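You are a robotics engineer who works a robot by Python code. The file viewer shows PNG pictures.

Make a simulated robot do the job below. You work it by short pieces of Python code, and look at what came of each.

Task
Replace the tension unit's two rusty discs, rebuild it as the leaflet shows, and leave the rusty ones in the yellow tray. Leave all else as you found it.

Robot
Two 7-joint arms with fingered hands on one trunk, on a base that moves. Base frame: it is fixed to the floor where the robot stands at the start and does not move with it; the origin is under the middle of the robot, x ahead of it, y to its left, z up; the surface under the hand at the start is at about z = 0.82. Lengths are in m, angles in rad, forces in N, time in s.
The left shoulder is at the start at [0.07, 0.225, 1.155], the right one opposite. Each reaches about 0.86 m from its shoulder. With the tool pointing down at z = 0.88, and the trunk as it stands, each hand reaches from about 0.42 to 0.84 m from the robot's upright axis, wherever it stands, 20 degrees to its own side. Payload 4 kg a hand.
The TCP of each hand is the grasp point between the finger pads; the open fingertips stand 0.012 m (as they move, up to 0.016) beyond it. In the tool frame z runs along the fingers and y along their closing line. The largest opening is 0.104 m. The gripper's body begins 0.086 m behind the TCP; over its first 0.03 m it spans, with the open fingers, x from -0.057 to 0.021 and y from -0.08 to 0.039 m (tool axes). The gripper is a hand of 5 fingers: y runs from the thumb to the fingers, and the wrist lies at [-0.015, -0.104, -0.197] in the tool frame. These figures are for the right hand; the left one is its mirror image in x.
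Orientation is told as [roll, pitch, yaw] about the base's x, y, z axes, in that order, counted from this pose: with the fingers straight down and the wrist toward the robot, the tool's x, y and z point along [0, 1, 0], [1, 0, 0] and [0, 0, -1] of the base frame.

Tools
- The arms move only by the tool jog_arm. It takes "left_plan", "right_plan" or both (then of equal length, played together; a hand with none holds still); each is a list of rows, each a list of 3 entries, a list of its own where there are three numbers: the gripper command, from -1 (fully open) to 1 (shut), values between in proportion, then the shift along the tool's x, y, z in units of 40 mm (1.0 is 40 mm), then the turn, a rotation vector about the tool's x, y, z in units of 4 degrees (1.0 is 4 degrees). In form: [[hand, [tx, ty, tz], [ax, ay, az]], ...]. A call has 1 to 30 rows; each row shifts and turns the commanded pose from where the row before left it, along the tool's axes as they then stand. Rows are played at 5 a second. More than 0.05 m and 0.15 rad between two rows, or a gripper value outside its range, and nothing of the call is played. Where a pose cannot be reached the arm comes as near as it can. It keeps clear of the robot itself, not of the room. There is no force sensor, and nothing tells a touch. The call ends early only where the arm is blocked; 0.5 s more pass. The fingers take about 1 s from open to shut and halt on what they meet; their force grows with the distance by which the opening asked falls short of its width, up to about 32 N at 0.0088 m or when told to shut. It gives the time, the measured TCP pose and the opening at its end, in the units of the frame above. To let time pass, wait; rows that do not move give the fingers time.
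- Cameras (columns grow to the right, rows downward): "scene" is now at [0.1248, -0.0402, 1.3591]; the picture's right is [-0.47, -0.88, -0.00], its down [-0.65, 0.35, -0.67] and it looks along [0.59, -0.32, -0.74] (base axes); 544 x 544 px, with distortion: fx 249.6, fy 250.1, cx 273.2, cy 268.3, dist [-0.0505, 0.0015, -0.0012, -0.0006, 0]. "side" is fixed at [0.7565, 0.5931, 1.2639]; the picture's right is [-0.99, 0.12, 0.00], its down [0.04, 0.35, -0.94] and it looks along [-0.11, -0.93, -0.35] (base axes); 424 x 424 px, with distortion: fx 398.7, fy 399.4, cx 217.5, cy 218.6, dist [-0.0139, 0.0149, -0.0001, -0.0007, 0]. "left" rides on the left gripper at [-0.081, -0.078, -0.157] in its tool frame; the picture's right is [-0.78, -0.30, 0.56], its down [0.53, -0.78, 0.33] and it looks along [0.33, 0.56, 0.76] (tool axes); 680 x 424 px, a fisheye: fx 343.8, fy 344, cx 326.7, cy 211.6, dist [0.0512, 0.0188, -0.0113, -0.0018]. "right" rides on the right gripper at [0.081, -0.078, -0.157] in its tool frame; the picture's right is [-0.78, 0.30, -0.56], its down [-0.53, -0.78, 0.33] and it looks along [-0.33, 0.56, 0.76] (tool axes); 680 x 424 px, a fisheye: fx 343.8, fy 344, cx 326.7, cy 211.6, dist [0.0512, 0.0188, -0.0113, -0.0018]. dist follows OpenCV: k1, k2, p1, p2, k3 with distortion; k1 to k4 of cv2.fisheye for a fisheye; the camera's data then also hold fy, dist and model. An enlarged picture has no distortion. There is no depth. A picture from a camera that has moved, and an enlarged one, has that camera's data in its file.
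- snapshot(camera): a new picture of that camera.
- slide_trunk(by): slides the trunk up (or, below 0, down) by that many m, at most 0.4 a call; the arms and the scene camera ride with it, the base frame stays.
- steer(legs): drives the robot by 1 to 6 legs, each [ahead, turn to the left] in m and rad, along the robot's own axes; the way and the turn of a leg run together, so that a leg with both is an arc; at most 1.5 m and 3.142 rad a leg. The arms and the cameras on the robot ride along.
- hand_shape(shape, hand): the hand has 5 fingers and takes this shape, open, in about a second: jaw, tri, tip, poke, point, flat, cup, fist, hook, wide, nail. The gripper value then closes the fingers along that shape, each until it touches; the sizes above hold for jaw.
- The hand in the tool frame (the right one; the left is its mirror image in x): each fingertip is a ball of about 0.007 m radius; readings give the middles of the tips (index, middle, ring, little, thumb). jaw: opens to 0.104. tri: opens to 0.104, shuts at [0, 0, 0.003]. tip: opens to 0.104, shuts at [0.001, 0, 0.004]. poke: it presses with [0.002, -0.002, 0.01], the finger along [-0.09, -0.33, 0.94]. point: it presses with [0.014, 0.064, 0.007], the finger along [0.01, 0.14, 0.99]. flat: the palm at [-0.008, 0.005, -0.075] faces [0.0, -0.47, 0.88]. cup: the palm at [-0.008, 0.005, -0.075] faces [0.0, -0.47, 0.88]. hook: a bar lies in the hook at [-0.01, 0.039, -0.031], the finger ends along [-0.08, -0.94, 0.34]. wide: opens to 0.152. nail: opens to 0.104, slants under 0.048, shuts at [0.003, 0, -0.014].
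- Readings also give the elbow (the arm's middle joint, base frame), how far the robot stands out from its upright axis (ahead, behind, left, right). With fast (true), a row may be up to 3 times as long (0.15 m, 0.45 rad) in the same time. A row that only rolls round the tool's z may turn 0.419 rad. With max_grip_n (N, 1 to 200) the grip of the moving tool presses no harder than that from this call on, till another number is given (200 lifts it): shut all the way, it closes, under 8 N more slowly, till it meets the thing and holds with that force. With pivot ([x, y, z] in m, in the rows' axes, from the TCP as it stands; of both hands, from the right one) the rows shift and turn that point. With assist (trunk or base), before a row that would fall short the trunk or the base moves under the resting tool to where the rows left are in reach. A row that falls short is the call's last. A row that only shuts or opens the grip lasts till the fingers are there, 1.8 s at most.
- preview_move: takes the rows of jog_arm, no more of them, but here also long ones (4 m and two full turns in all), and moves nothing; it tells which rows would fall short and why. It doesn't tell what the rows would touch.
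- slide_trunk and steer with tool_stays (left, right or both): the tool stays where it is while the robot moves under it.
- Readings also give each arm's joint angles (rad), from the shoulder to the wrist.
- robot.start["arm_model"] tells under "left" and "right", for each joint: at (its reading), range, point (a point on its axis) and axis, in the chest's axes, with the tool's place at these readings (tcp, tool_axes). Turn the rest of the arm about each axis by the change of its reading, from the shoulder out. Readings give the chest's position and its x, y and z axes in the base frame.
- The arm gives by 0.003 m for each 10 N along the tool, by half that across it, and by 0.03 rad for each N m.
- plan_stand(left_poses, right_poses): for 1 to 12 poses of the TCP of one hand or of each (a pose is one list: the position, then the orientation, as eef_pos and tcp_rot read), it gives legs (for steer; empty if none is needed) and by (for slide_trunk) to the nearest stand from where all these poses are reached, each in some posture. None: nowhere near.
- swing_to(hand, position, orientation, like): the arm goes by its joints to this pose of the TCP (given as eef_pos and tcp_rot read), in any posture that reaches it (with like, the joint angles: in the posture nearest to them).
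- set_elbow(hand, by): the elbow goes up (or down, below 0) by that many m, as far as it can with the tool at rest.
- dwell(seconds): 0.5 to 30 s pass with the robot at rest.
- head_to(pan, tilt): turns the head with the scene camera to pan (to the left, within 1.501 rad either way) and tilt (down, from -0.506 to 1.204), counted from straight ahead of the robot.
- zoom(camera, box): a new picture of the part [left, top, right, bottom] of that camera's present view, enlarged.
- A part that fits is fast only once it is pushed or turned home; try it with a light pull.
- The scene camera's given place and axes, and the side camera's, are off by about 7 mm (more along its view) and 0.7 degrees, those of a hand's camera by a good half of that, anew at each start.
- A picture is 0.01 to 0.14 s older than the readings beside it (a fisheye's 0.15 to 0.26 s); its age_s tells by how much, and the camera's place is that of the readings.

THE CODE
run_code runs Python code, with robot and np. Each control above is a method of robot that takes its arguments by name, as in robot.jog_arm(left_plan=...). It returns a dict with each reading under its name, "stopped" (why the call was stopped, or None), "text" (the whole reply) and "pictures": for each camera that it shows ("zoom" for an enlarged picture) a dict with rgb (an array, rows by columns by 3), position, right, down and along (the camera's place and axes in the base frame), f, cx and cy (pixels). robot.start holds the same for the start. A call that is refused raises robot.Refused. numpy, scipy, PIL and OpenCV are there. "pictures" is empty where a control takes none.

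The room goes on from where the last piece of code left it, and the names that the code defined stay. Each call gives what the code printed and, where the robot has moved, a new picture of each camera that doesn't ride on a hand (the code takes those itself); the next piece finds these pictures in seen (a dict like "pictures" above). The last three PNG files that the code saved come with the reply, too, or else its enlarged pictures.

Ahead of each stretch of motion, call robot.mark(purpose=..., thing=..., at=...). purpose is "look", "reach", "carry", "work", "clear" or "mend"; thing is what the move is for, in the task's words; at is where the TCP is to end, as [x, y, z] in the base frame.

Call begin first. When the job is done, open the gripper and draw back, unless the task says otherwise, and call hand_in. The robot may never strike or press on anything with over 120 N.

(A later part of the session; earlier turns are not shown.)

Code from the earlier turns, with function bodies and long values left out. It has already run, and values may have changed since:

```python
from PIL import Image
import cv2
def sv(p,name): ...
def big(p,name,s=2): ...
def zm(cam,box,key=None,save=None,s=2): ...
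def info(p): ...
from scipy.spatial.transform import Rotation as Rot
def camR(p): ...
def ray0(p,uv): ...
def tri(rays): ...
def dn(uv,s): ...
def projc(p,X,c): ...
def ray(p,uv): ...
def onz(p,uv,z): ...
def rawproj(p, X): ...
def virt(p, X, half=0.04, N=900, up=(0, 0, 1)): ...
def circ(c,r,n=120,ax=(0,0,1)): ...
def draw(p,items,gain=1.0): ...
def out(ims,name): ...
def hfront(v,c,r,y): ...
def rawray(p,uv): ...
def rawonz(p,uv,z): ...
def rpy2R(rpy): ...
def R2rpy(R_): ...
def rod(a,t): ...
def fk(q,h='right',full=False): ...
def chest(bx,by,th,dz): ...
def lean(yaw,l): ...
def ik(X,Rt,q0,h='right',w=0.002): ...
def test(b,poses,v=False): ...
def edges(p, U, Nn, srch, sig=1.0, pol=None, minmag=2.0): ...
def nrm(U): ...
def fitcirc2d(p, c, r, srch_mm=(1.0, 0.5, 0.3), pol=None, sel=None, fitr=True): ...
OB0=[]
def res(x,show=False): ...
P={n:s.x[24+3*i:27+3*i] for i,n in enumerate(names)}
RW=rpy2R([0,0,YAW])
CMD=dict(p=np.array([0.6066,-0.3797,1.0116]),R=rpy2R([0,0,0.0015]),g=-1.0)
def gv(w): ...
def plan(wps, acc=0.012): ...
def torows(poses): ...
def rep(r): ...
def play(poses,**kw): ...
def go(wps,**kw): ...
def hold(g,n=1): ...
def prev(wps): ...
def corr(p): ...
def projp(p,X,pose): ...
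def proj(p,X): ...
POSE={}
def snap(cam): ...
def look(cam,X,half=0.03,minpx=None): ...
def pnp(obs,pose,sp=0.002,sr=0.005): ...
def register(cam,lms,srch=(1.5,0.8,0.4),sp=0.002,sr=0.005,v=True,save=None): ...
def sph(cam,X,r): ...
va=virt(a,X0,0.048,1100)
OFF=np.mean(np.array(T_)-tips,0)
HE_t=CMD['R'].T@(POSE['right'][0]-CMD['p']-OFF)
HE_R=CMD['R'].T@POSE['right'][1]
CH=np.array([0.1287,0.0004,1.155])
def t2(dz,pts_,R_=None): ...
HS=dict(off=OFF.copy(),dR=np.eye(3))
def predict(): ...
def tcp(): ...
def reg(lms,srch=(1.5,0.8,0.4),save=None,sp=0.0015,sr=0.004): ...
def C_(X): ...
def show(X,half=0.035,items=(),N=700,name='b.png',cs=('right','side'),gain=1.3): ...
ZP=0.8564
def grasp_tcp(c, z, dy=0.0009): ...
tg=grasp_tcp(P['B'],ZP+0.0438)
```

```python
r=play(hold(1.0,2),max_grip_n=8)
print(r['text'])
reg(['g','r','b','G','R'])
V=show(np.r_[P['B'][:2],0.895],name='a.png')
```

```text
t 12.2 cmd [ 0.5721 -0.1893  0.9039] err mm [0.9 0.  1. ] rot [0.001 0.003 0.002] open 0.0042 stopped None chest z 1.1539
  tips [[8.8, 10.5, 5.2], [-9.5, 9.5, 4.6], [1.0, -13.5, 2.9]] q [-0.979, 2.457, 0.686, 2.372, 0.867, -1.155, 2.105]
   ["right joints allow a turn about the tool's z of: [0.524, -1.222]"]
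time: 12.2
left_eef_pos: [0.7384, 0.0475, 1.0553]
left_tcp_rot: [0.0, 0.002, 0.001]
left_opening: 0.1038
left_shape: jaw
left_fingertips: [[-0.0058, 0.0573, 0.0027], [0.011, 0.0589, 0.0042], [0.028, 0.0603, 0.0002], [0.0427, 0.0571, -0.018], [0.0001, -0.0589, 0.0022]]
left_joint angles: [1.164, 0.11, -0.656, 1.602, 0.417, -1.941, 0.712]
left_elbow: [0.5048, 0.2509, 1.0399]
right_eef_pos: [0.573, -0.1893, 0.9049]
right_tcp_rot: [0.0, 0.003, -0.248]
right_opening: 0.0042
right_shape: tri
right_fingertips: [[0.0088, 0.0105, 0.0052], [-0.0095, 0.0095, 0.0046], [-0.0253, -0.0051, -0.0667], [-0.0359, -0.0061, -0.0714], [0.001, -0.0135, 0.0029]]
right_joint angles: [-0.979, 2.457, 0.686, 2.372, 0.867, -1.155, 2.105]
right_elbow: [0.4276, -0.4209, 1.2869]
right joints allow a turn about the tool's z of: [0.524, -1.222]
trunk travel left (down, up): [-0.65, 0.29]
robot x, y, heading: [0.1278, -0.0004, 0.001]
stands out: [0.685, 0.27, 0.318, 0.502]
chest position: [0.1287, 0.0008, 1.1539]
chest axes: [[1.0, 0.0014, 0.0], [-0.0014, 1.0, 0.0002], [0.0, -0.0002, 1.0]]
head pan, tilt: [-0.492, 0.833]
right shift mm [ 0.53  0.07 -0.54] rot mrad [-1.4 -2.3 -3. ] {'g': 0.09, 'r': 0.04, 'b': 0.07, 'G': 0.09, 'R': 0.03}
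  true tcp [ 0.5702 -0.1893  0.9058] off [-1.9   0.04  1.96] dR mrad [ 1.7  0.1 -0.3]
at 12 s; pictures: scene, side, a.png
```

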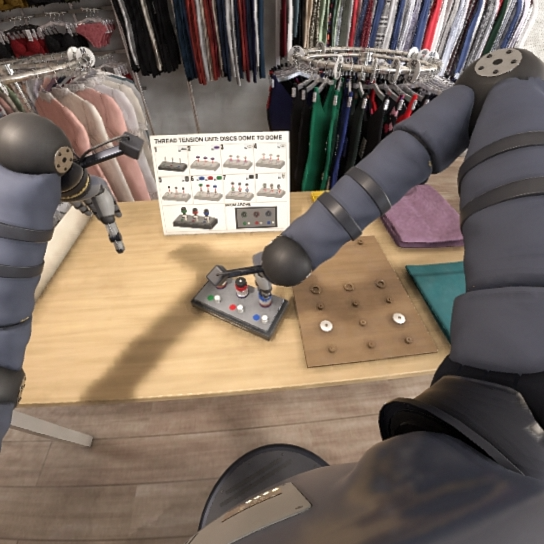

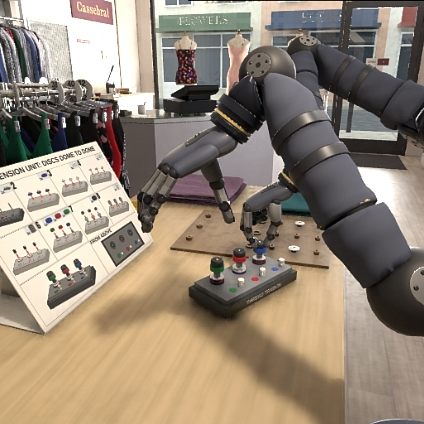

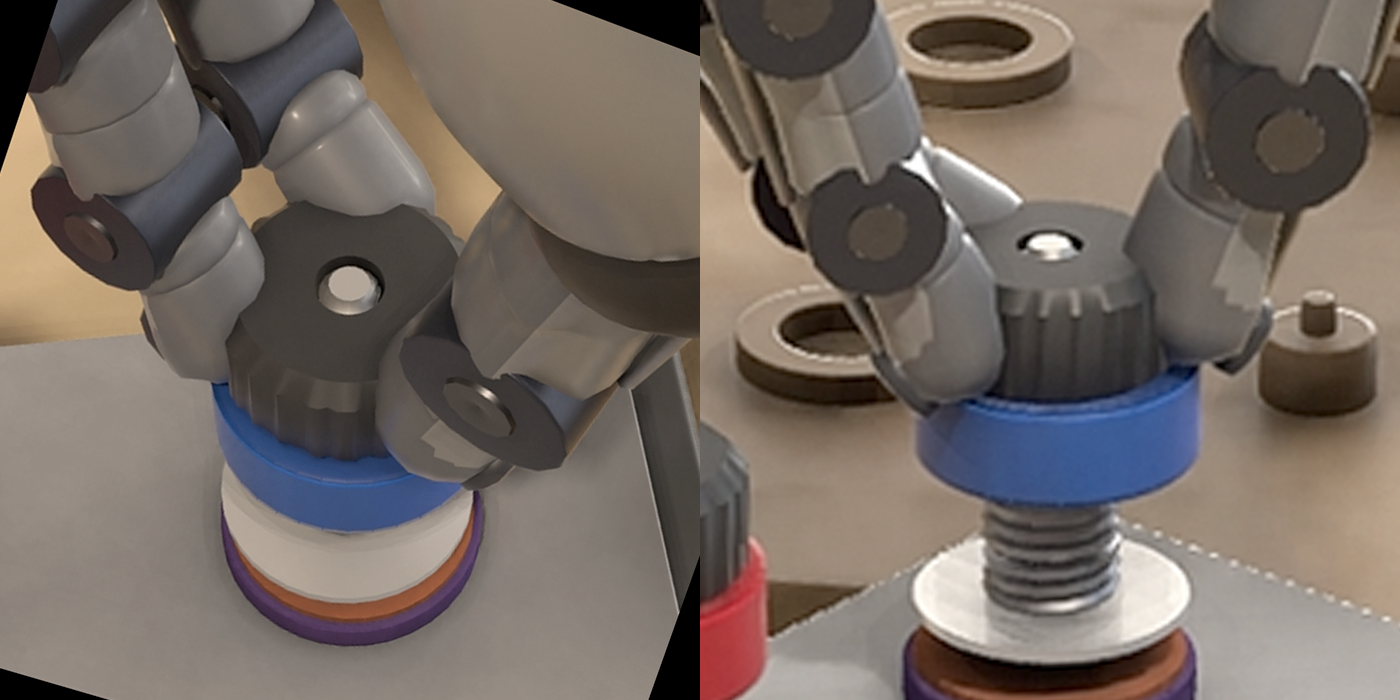

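```python
robot.mark(purpose='mend',thing='black knob of the blue post',at=[0.571,-0.189,0.905])
r=play(hold(gv(0.027),2),max_grip_n=8)
reg(['g','r','b','G','R'])
V=show(np.r_[P['B'][:2],0.895],name='a.png')
```

```text
t 13.8 cmd [ 0.5721 -0.1893  0.9039] err mm [ 0.6 -0.7 -0.2] rot [0.001 0.005 0.002] open 0.027 stopped None chest z 1.1538
  tips [[9.0, 20.8, 4.2], [-8.6, 20.5, 3.3], [0.1, -22.1, 2.9]] q [-0.983, 2.459, 0.686, 2.372, 0.864, -1.155, 2.108]
   ["right joints allow a turn about the tool's z of: [0.524, -1.222]"]
right shift mm [ 0.12  0.74 -1.45] rot mrad [0.2 2.1 0.8] {'g': 0.07, 'r': 0.04, 'b': 0.04, 'G': 0.07, 'R': 0.01}
  true tcp [ 0.5701 -0.1885  0.9042] off [-2.03  0.85  0.38] dR mrad [1.9 2.2 0.6]
at 14 s; pictures: scene, side, a.png
```

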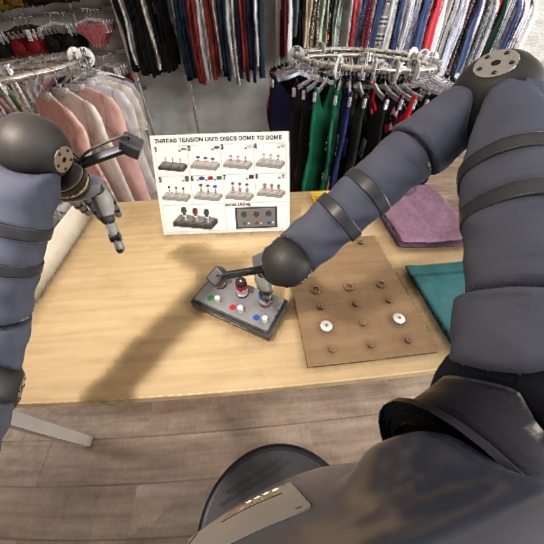

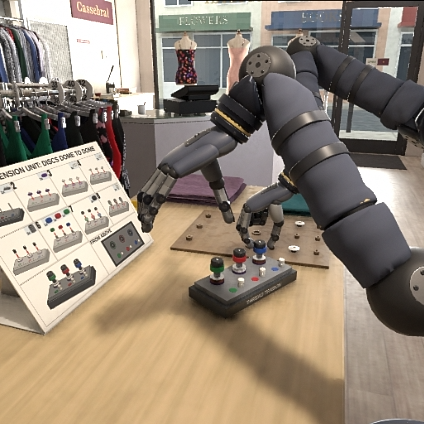

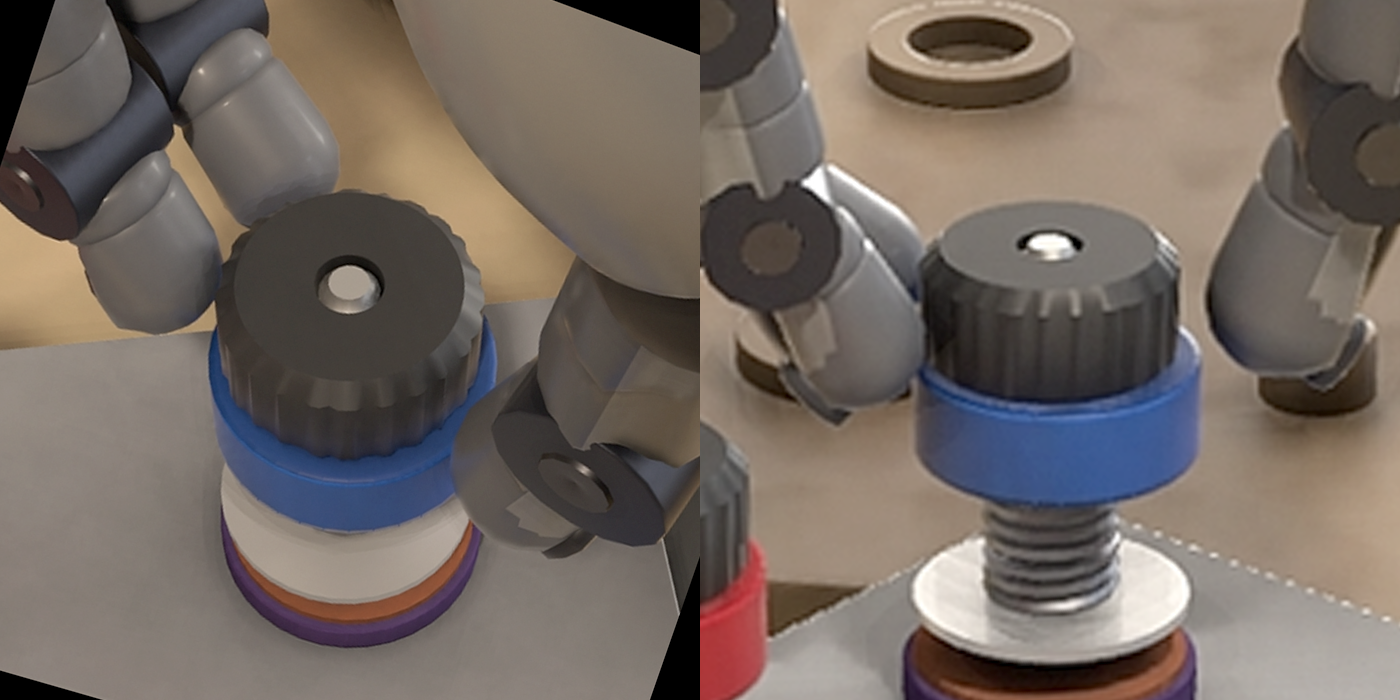

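```python
robot.mark(purpose='reach',thing='black knob of the blue post',at=[0.571,-0.189,0.905])
r=play([(CMD['p']+[0.0008,0,0.0006],RW,gv(0.022))]*2,max_grip_n=8)
reg(['g','r','b','G','R'])
V=show(np.r_[P['B'][:2],0.895],name='a.png')
```

```text
t 14.7 cmd [ 0.5729 -0.1893  0.9045] err mm [ 0.4 -0.6 -0.2] rot [0.001 0.003 0.002] open 0.0219 stopped None chest z 1.1538
  tips [[9.2, 17.7, 4.5], [-9.4, 17.8, 3.7], [-0.1, -16.5, 3.3]] q [-0.981, 2.457, 0.686, 2.37, 0.866, -1.154, 2.103]
   ["right joints allow a turn about the tool's z of: [0.524, -1.222]"]
right shift mm [ 0.13 -0.45  0.38] rot mrad [-0.1 -0.7  0.2] {'g': 0.08, 'r': 0.06, 'b': 0.04, 'G': 0.07, 'R': 0.04}
  true tcp [ 0.5712 -0.1889  0.9053] off [-1.77  0.4   0.8 ] dR mrad [1.8 1.5 0.8]
at 15 s; pictures: scene, side, a.png
```

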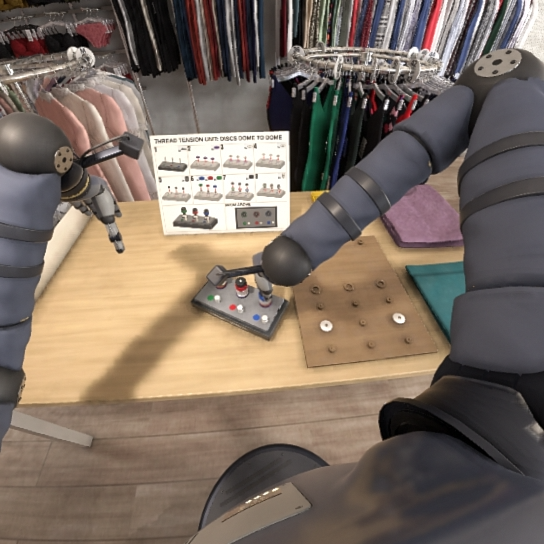

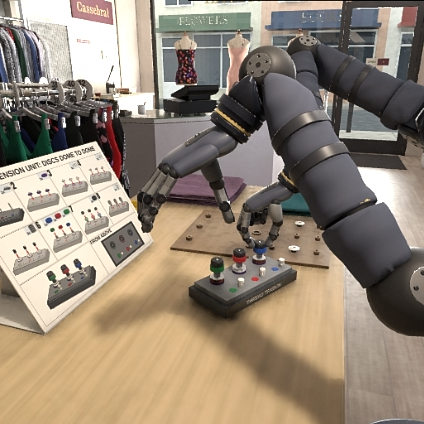

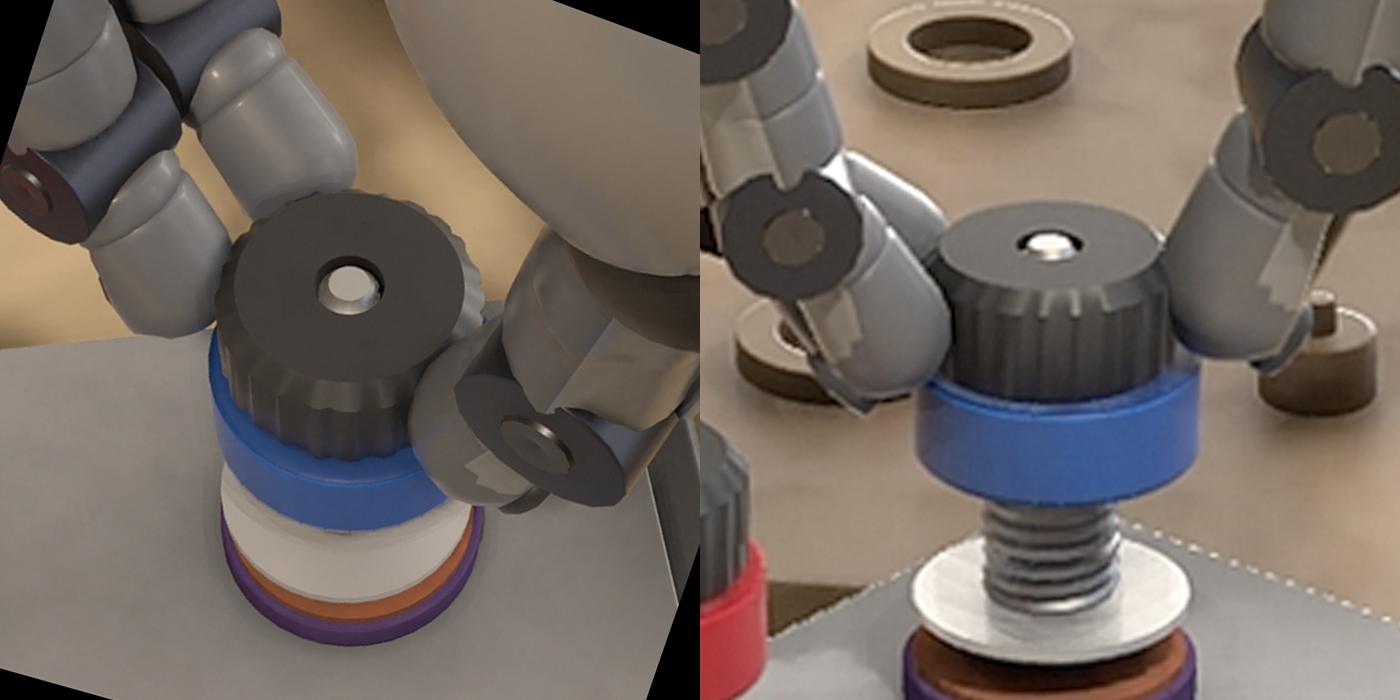

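```python
robot.mark(purpose='work',thing='black knob of the blue post',at=[0.571,-0.189,0.912])
go([dict(p=CMD['p']+[0,0,0.006],v=0.002)])
reg(['g','r','b','G','R'])
V=show(np.r_[P['B'][:2],0.895],name='a.png')
```

```text
t 16.0 cmd [ 0.5729 -0.1893  0.9105] err mm [ 0.2 -1.1 -0.8] rot [0.001 0.005 0.002] open 0.0214 stopped None chest z 1.1538
  tips [[9.2, 17.7, 4.5], [-9.4, 17.8, 3.7], [-0.2, -17.7, 2.6]] q [-0.962, 2.456, 0.691, 2.374, 0.888, -1.154, 2.093]
   ["right joints allow a turn about the tool's z of: [0.524, -1.222]"]
right shift mm [-0.74  0.3  -0.44] rot mrad [-0.1 -0.5  0.1] {'g': 0.08, 'r': 0.03, 'b': 0.06, 'G': 0.08, 'R': 0.06}
  true tcp [ 0.5705 -0.1886  0.9108] off [-2.43  0.7   0.4 ] dR mrad [1.8 1.  0.9]
at 16 s; pictures: scene, side, a.png
```

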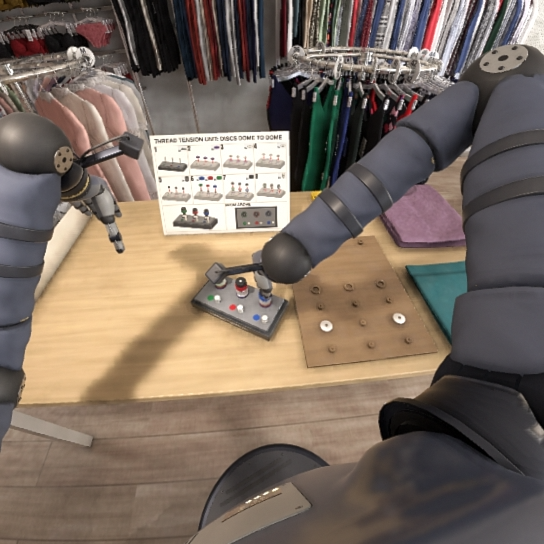

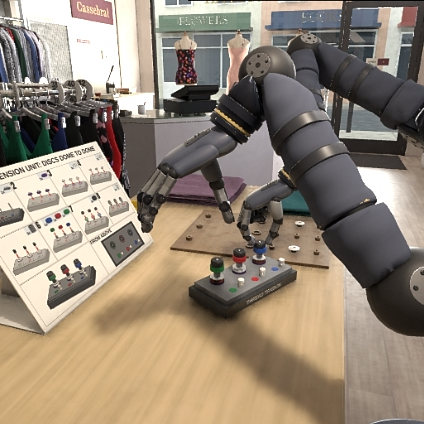

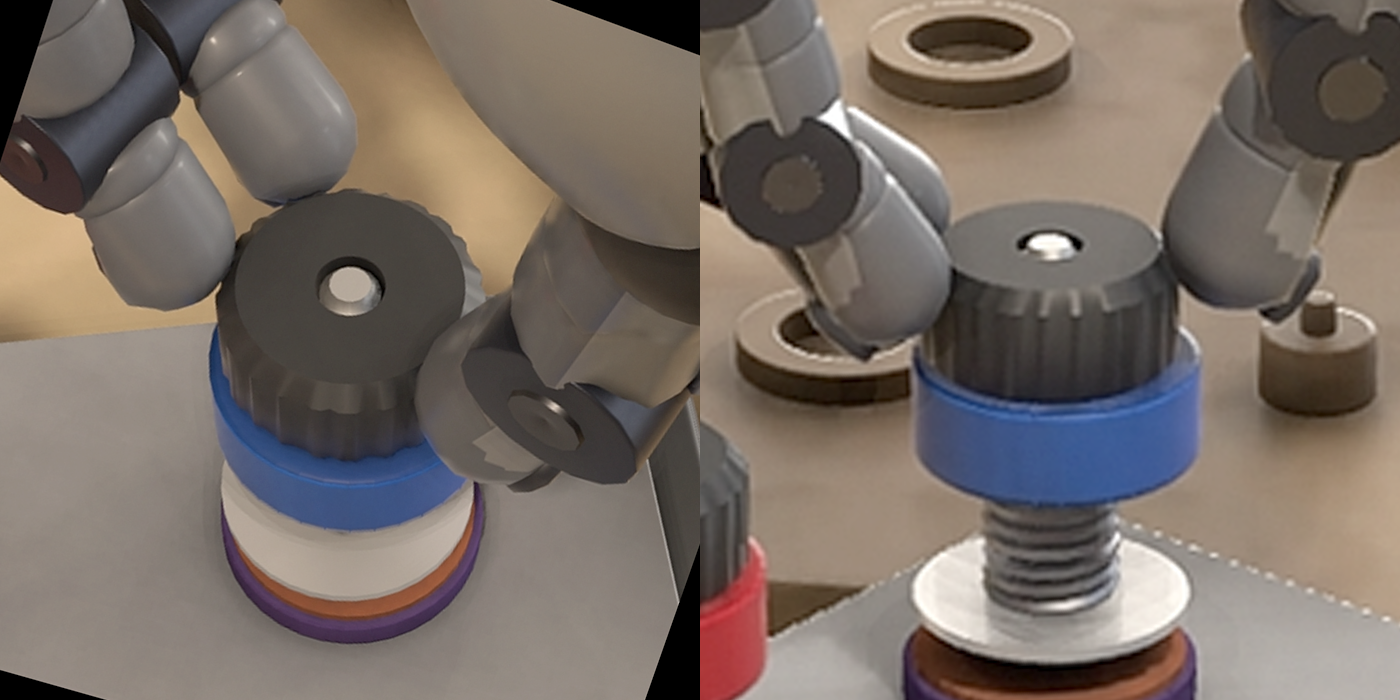

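```python
p=snap('scene')
a=zm('scene',[150,142,190,170]); b=zm('scene',[220,168,262,200]); 
big(a,'a.png'); big(b,'b.png')
c=zm('right',[400,0,520,110]); big(c,'c.png')
```

```text
at 16 s; pictures: a.png, b.png, c.png
```

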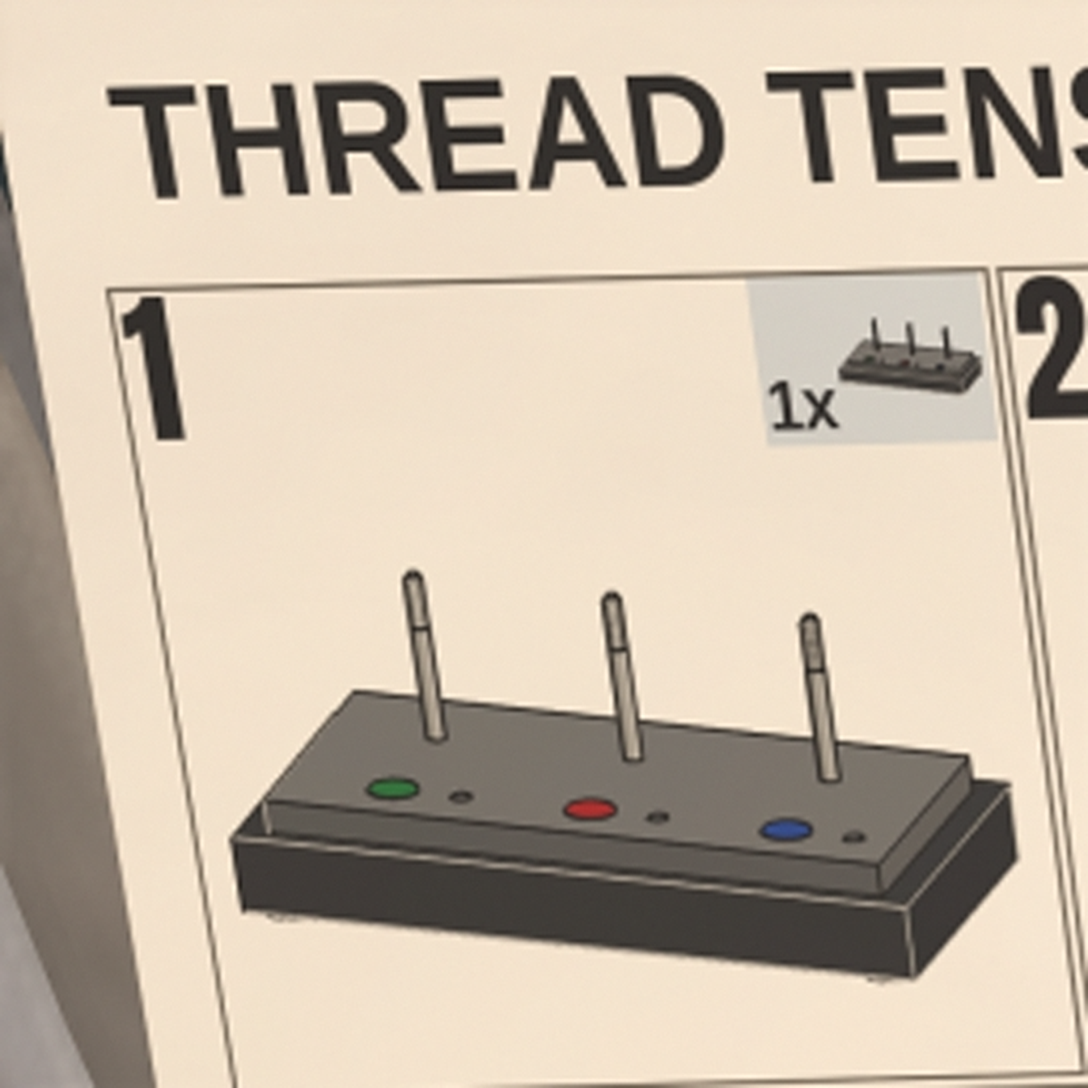

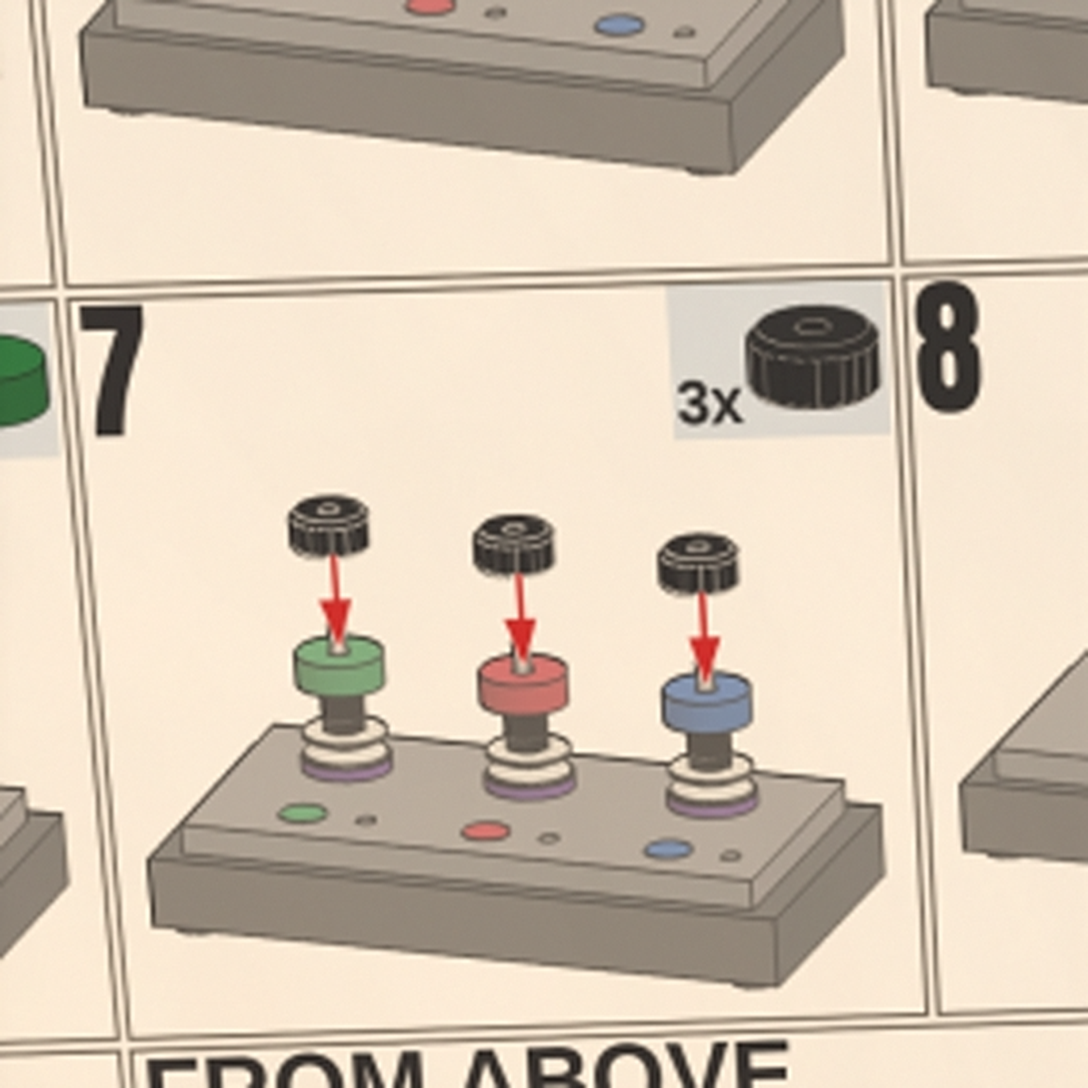

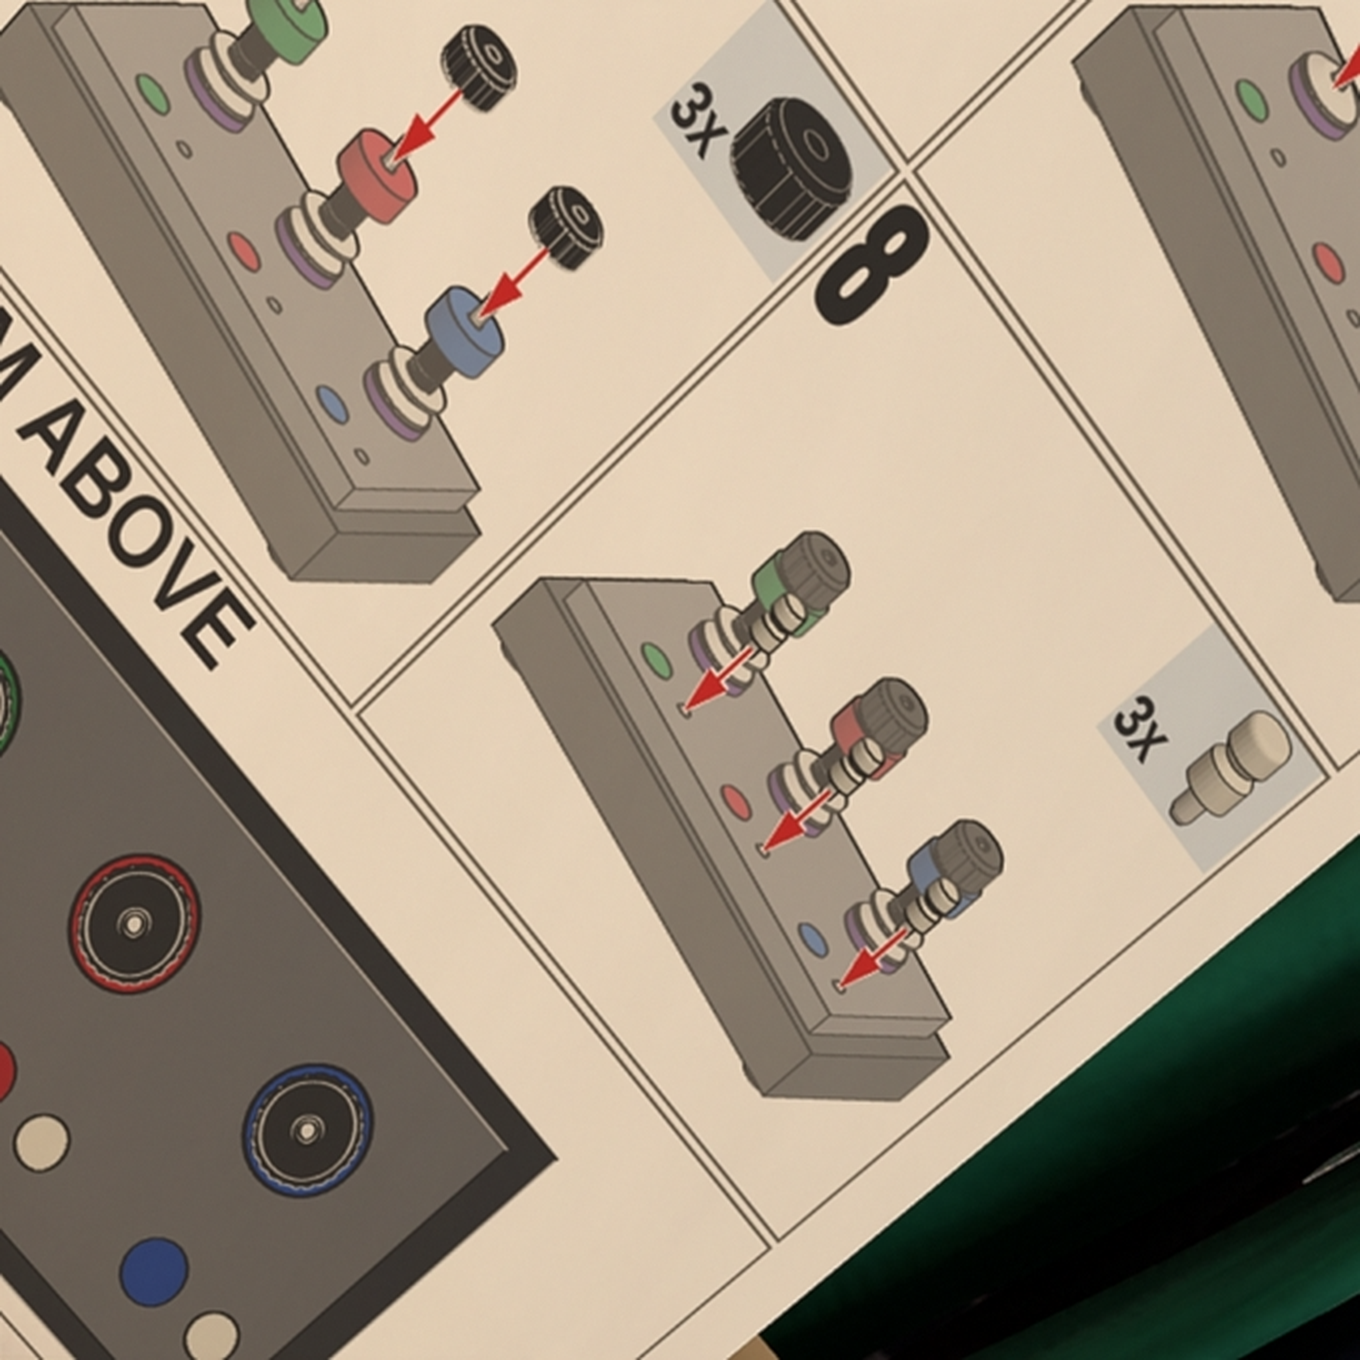

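```python
robot.mark(purpose='mend',thing='black knob of the blue post',at=[0.571,-0.189,0.905])
p1=np.array([0.5729,-0.1893,0.9045])
r=play([(CMD['p'],RW,gv(0.028)),(p1+[0,0,0.003],RW,gv(0.028)),(p1,RW,gv(0.028)),(p1,RW,gv(0.022)),(p1,RW,gv(0.017)),(p1,RW,gv(0.017))],max_grip_n=16)
reg(['g','r','b','G','R'])
V=show(np.r_[P['B'][:2],0.895],name='a.png')
```

```text
t 19.0 cmd [ 0.5729 -0.1893  0.9045] err mm [-1.2 -0.8 -0.4] rot [0.001 0.003 0.002] open 0.0205 stopped None chest z 1.1538
  tips [[9.5, 16.7, 3.0], [-9.4, 15.0, 3.7], [0.1, -15.8, 2.0]] q [-0.976, 2.456, 0.686, 2.374, 0.869, -1.154, 2.101]
   ["right joints allow a turn about the tool's z of: [0.524, -1.222]"]
right shift mm [-0.3  -0.62  1.36] rot mrad [-0.3  0.   0. ] {'g': 0.08, 'r': 0.06, 'b': 0.03, 'G': 0.07, 'R': 0.04}
  true tcp [ 0.5702 -0.1893  0.9063] off [-2.72  0.03  1.79] dR mrad [1.4 1.  0.9]
at 19 s; pictures: scene, side, a.png
```

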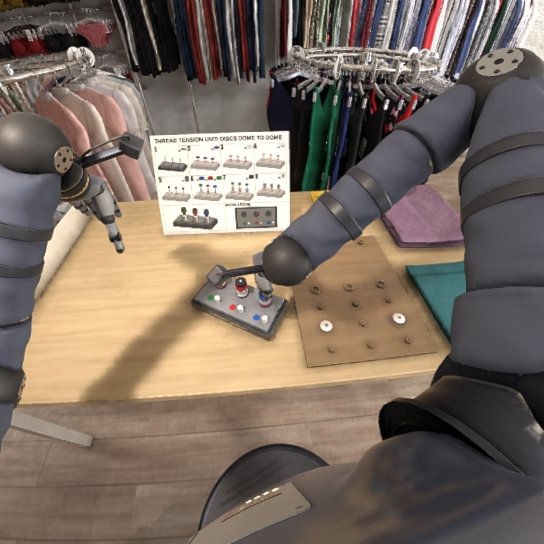

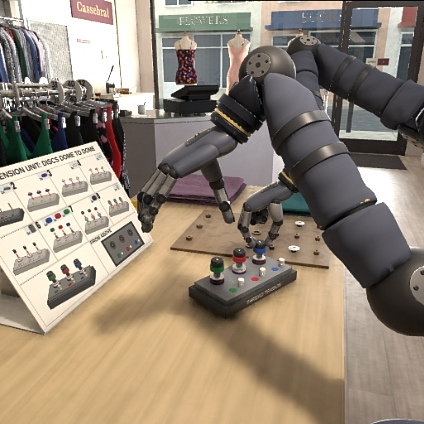

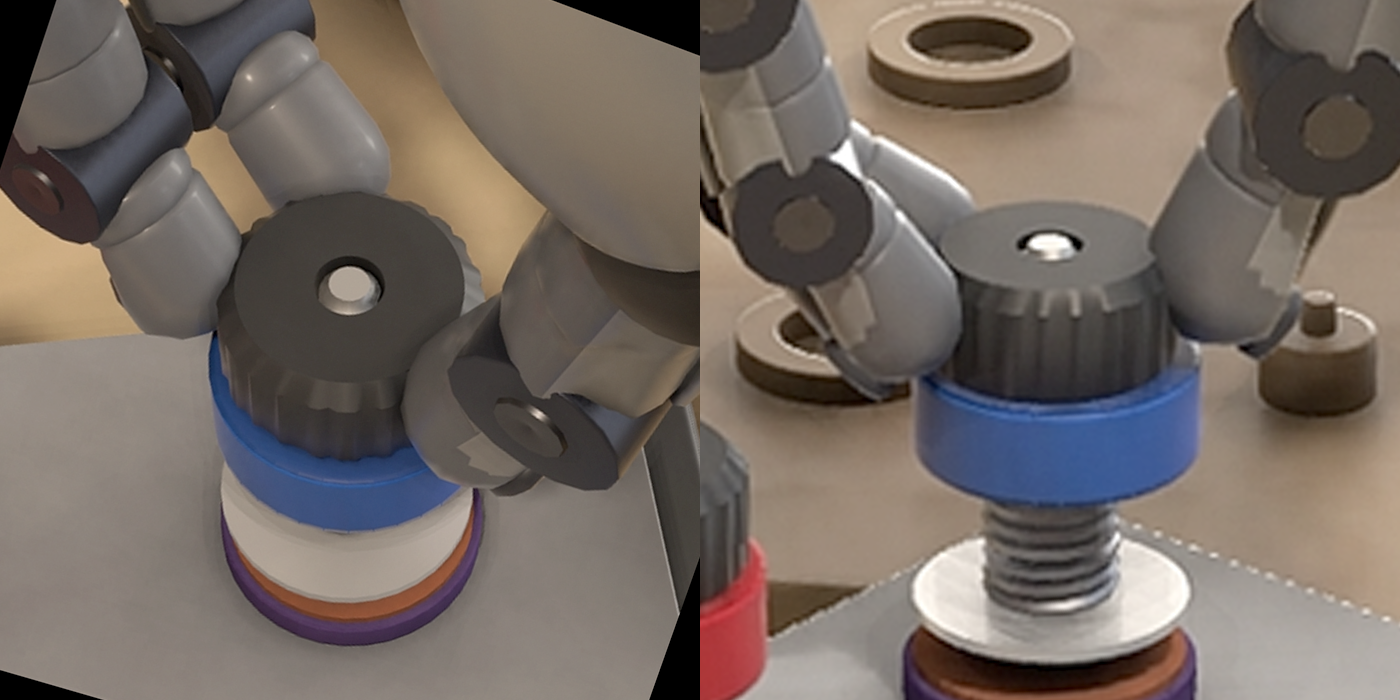

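```python
p1=np.array([0.5733,-0.1893,0.9023])
r=play([(CMD['p'],RW,gv(0.027)),(p1,RW,gv(0.027)),(p1,RW,gv(0.027)),(p1,RW,gv(0.021)),(p1,RW,gv(0.0155)),(p1,RW,gv(0.0155))],max_grip_n=18)
reg(['g','r','b','G','R'])
V=show(np.r_[P['B'][:2],0.895],name='a.png')
robot.mark(purpose='work',thing='black knob of the blue post',at=[0.571,-0.189,0.912])
r=play([(p1+[0,0,0.004],RW,CMD['g']),(p1+[0,0,0.009],RW,CMD['g'])])
reg(['g','r','b','G','R'])
V=show(np.r_[P['B'][:2],0.895],name='b.png')
```

```text
t 21.8 cmd [ 0.5733 -0.1893  0.9023] err mm [-0.7  1.4  1.1] rot [0.001 0.002 0.003] open 0.0202 stopped None chest z 1.1538
  tips [[8.1, 15.5, 3.2], [-10.7, 14.6, 2.3], [0.1, -15.8, 2.0]] q [-0.984, 2.457, 0.684, 2.37, 0.859, -1.154, 2.107]
   ["right joints allow a turn about the tool's z of: [0.524, -1.222]"]
right shift mm [-0.02  0.2  -0.54] rot mrad [ 0.7 -0.6  0.5] {'g': 0.07, 'r': 0.03, 'b': 0.07, 'G': 0.07, 'R': 0.04}
  true tcp [ 0.5707 -0.1889  0.9035] off [-2.6   0.36  1.22] dR mrad [2.1 0.4 1.5]
t 22.7 cmd [ 0.5733 -0.1893  0.9113] err mm [ 0.3 -1.9 -5.7] rot [-0.001  0.008  0.002] open 0.0185 stopped None chest z 1.154
  tips [[10.0, 17.1, 3.4], [-9.4, 14.5, 2.7], [1.9, -16.4, 3.3]] q [-0.969, 2.454, 0.684, 2.372, 0.881, -1.15, 2.091]
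   ["right joints allow a turn about the tool's z of: [0.524, -1.222]"]
right shift mm [ 1.   -0.86 -5.84] rot mrad [-0.6  6.6 -0.6] {'g': 0.08, 'r': 0.02, 'b': 0.04, 'G': 0.06, 'R': 0.02}
  true tcp [ 0.5706 -0.1899  0.9064] off [-2.71 -0.62 -4.91] dR mrad [1.5 7.1 0.9]
at 23 s; pictures: scene, side, a.png, b.png
```

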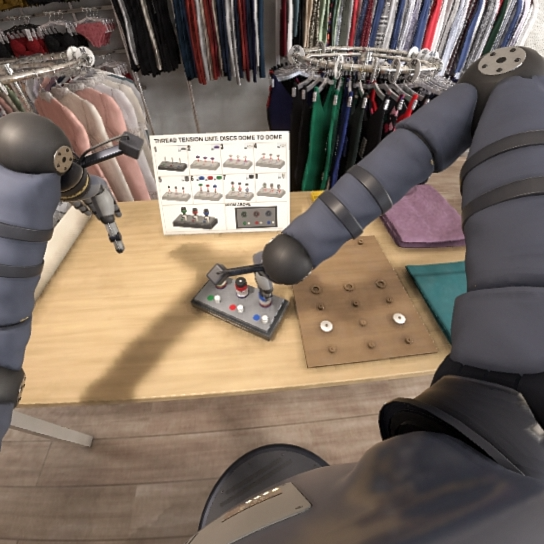

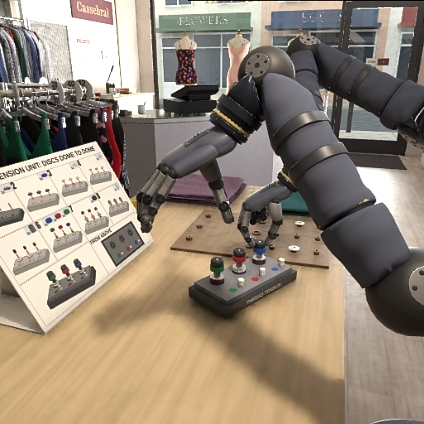

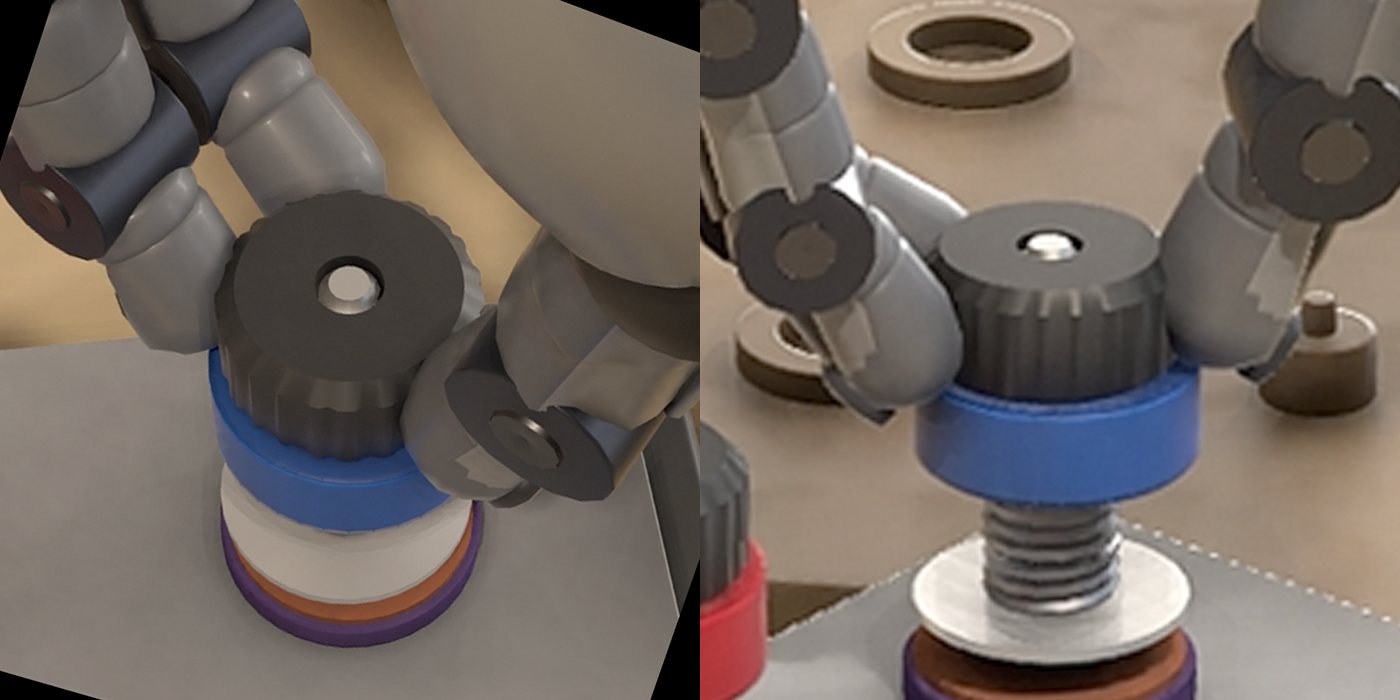

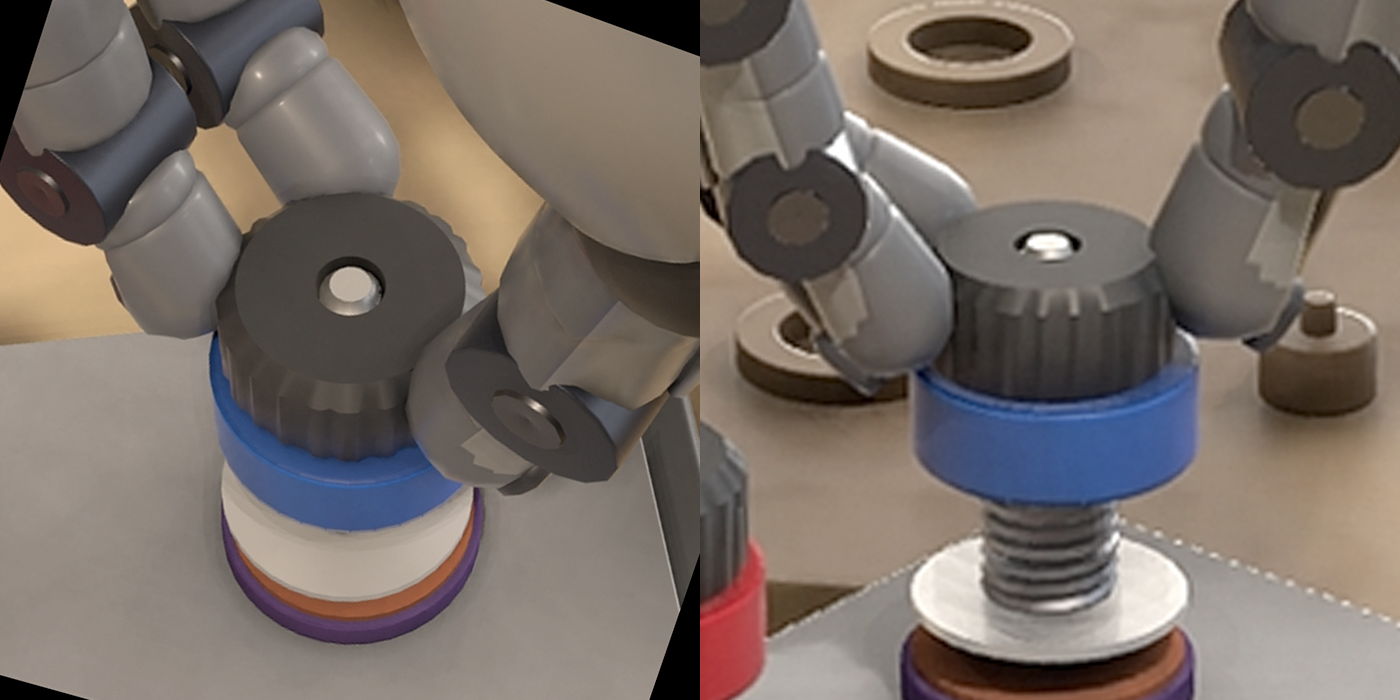

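```python
Xb=np.r_[P['B'][:2],0.900]
old={ (p['cam'],n):p for p,n,f in OB0}
po=old[('side','B')]; po['pose']=POSE['side']
pn=look('side',Xb,0.03)
i1=draw(virt(po,Xb,0.018,600),[],1.8); i2=draw(virt(pn,Xb,0.018,600),[],1.8)
out([i1,i2],'a.png')
def topview(p,c,z,half=0.016,N=600):
    g=np.linspace(-half,half,N); Xs=np.stack([c[0]-g[:,None]+0*g[None],c[1]-g[None]+0*g[:,None],np.full((N,N),z)],-1).reshape(-1,3)
    U=proj(p,Xs).reshape(N,N,2).astype(np.float32); return cv2.remap(p['rgb'],U[...,0],U[...,1],cv2.INTER_CUBIC)
pq=look('right',Xb,0.025)
ims=[topview(q,P['B'],0.9044) for q in (old[('left','B')],a0 if 'a0' in dir() else va,pq)]
out([(255*(i/255.)**(1/1.6)).astype(np.uint8) for i in ims],'b.png')
```

```text
at 23 s; pictures: a.png, b.png
```

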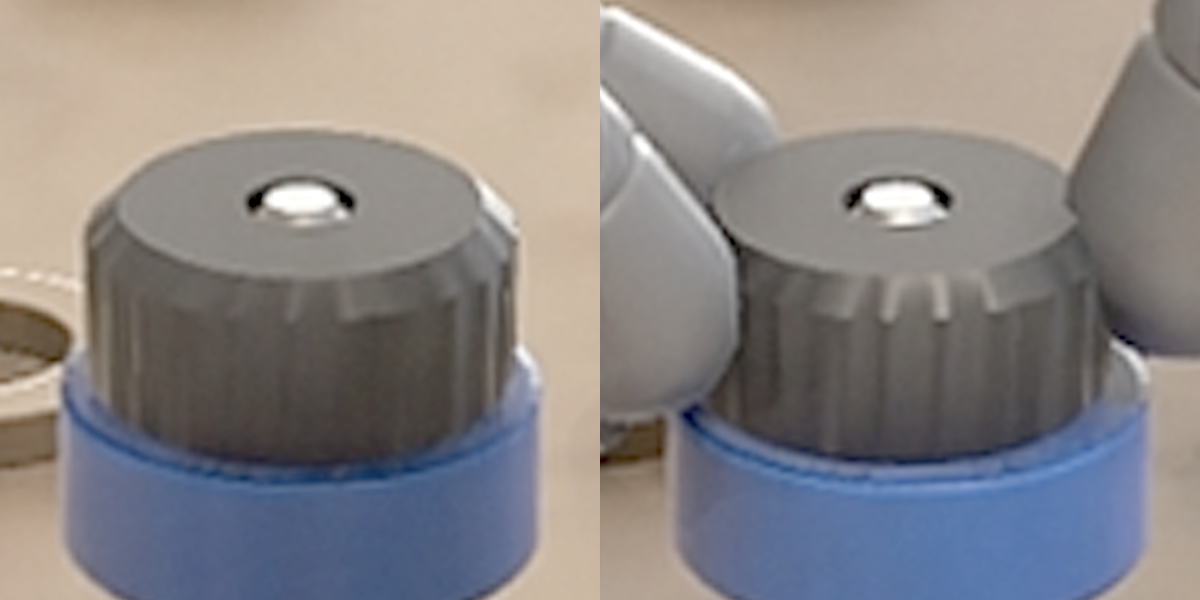

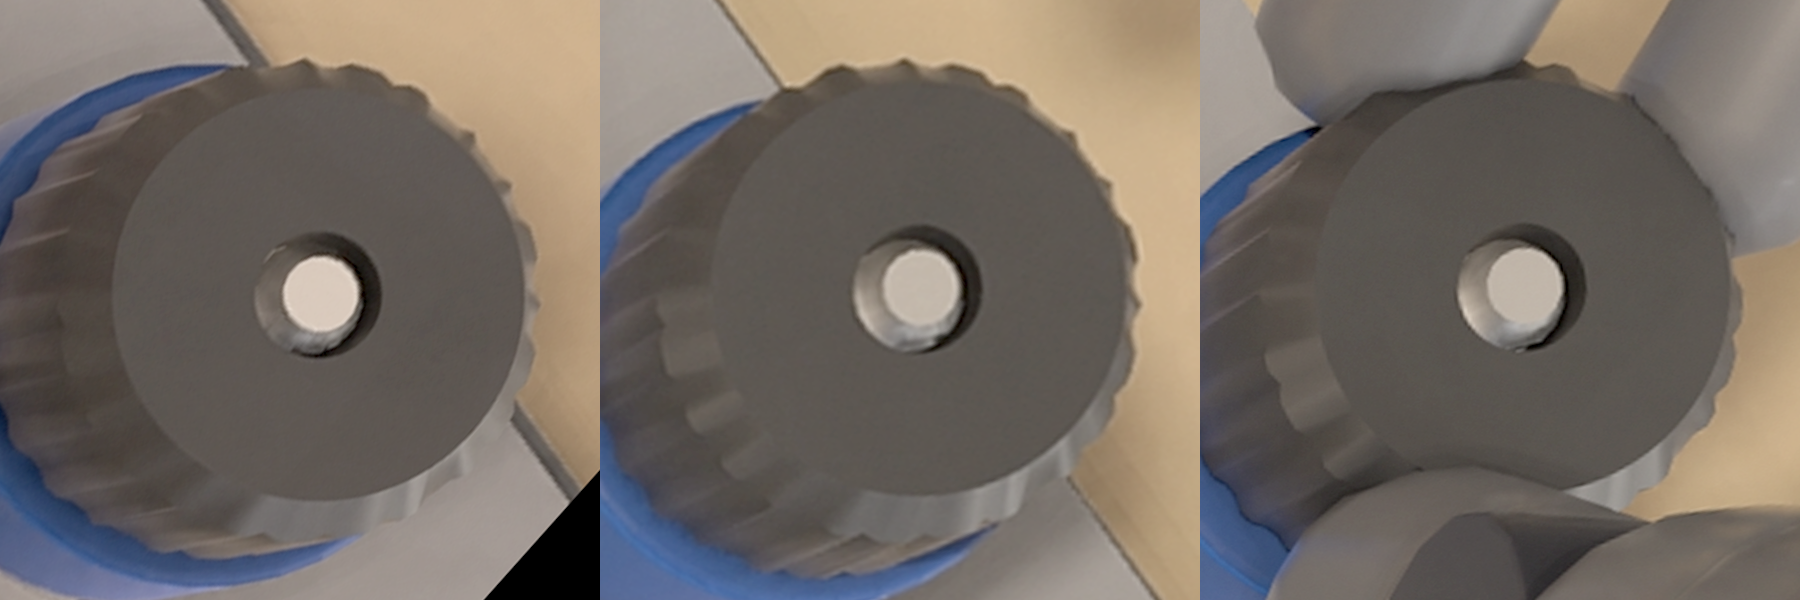

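```python
def unwrap(p,c,ztop,N=1440):
    th=np.linspace(0,2*np.pi,N,endpoint=False)
    prof=[(r_,ztop) for r_ in np.linspace(.010,.011,15)]+[(.011+t*.002,ztop-t*.002) for t in np.linspace(0,1,50)]+[(.013,ztop-.002-t) for t in np.linspace(0,.006,70)]
    Xs=np.array([np.c_[c[0]+r_*np.cos(th),c[1]+r_*np.sin(th),np.full(N,z)] for r_,z in prof]).reshape(-1,3)
    U=proj(p,Xs).reshape(len(prof),N,2).astype(np.float32); im=cv2.remap(p['rgb'],U[...,0],U[...,1],cv2.INTER_CUBIC)
    return np.clip((im.astype(float)-15)*2.6,0,255).astype(np.uint8)
ims=[unwrap(q,P['B'],0.9064) for q in (old[('left','B')],va,pq,po,pn)]
im=np.vstack([np.vstack([i,np.full((4,1440,3),255,np.uint8)]) for i in ims]); im=np.ascontiguousarray(im)
for d in range(0,360,30): cv2.putText(im,str(d),(d*4,12),cv2.FONT_HERSHEY_SIMPLEX,0.45,(255,255,0),1)
Image.fromarray(im).save('a.png')
```

```text
at 23 s; pictures: a.png
```

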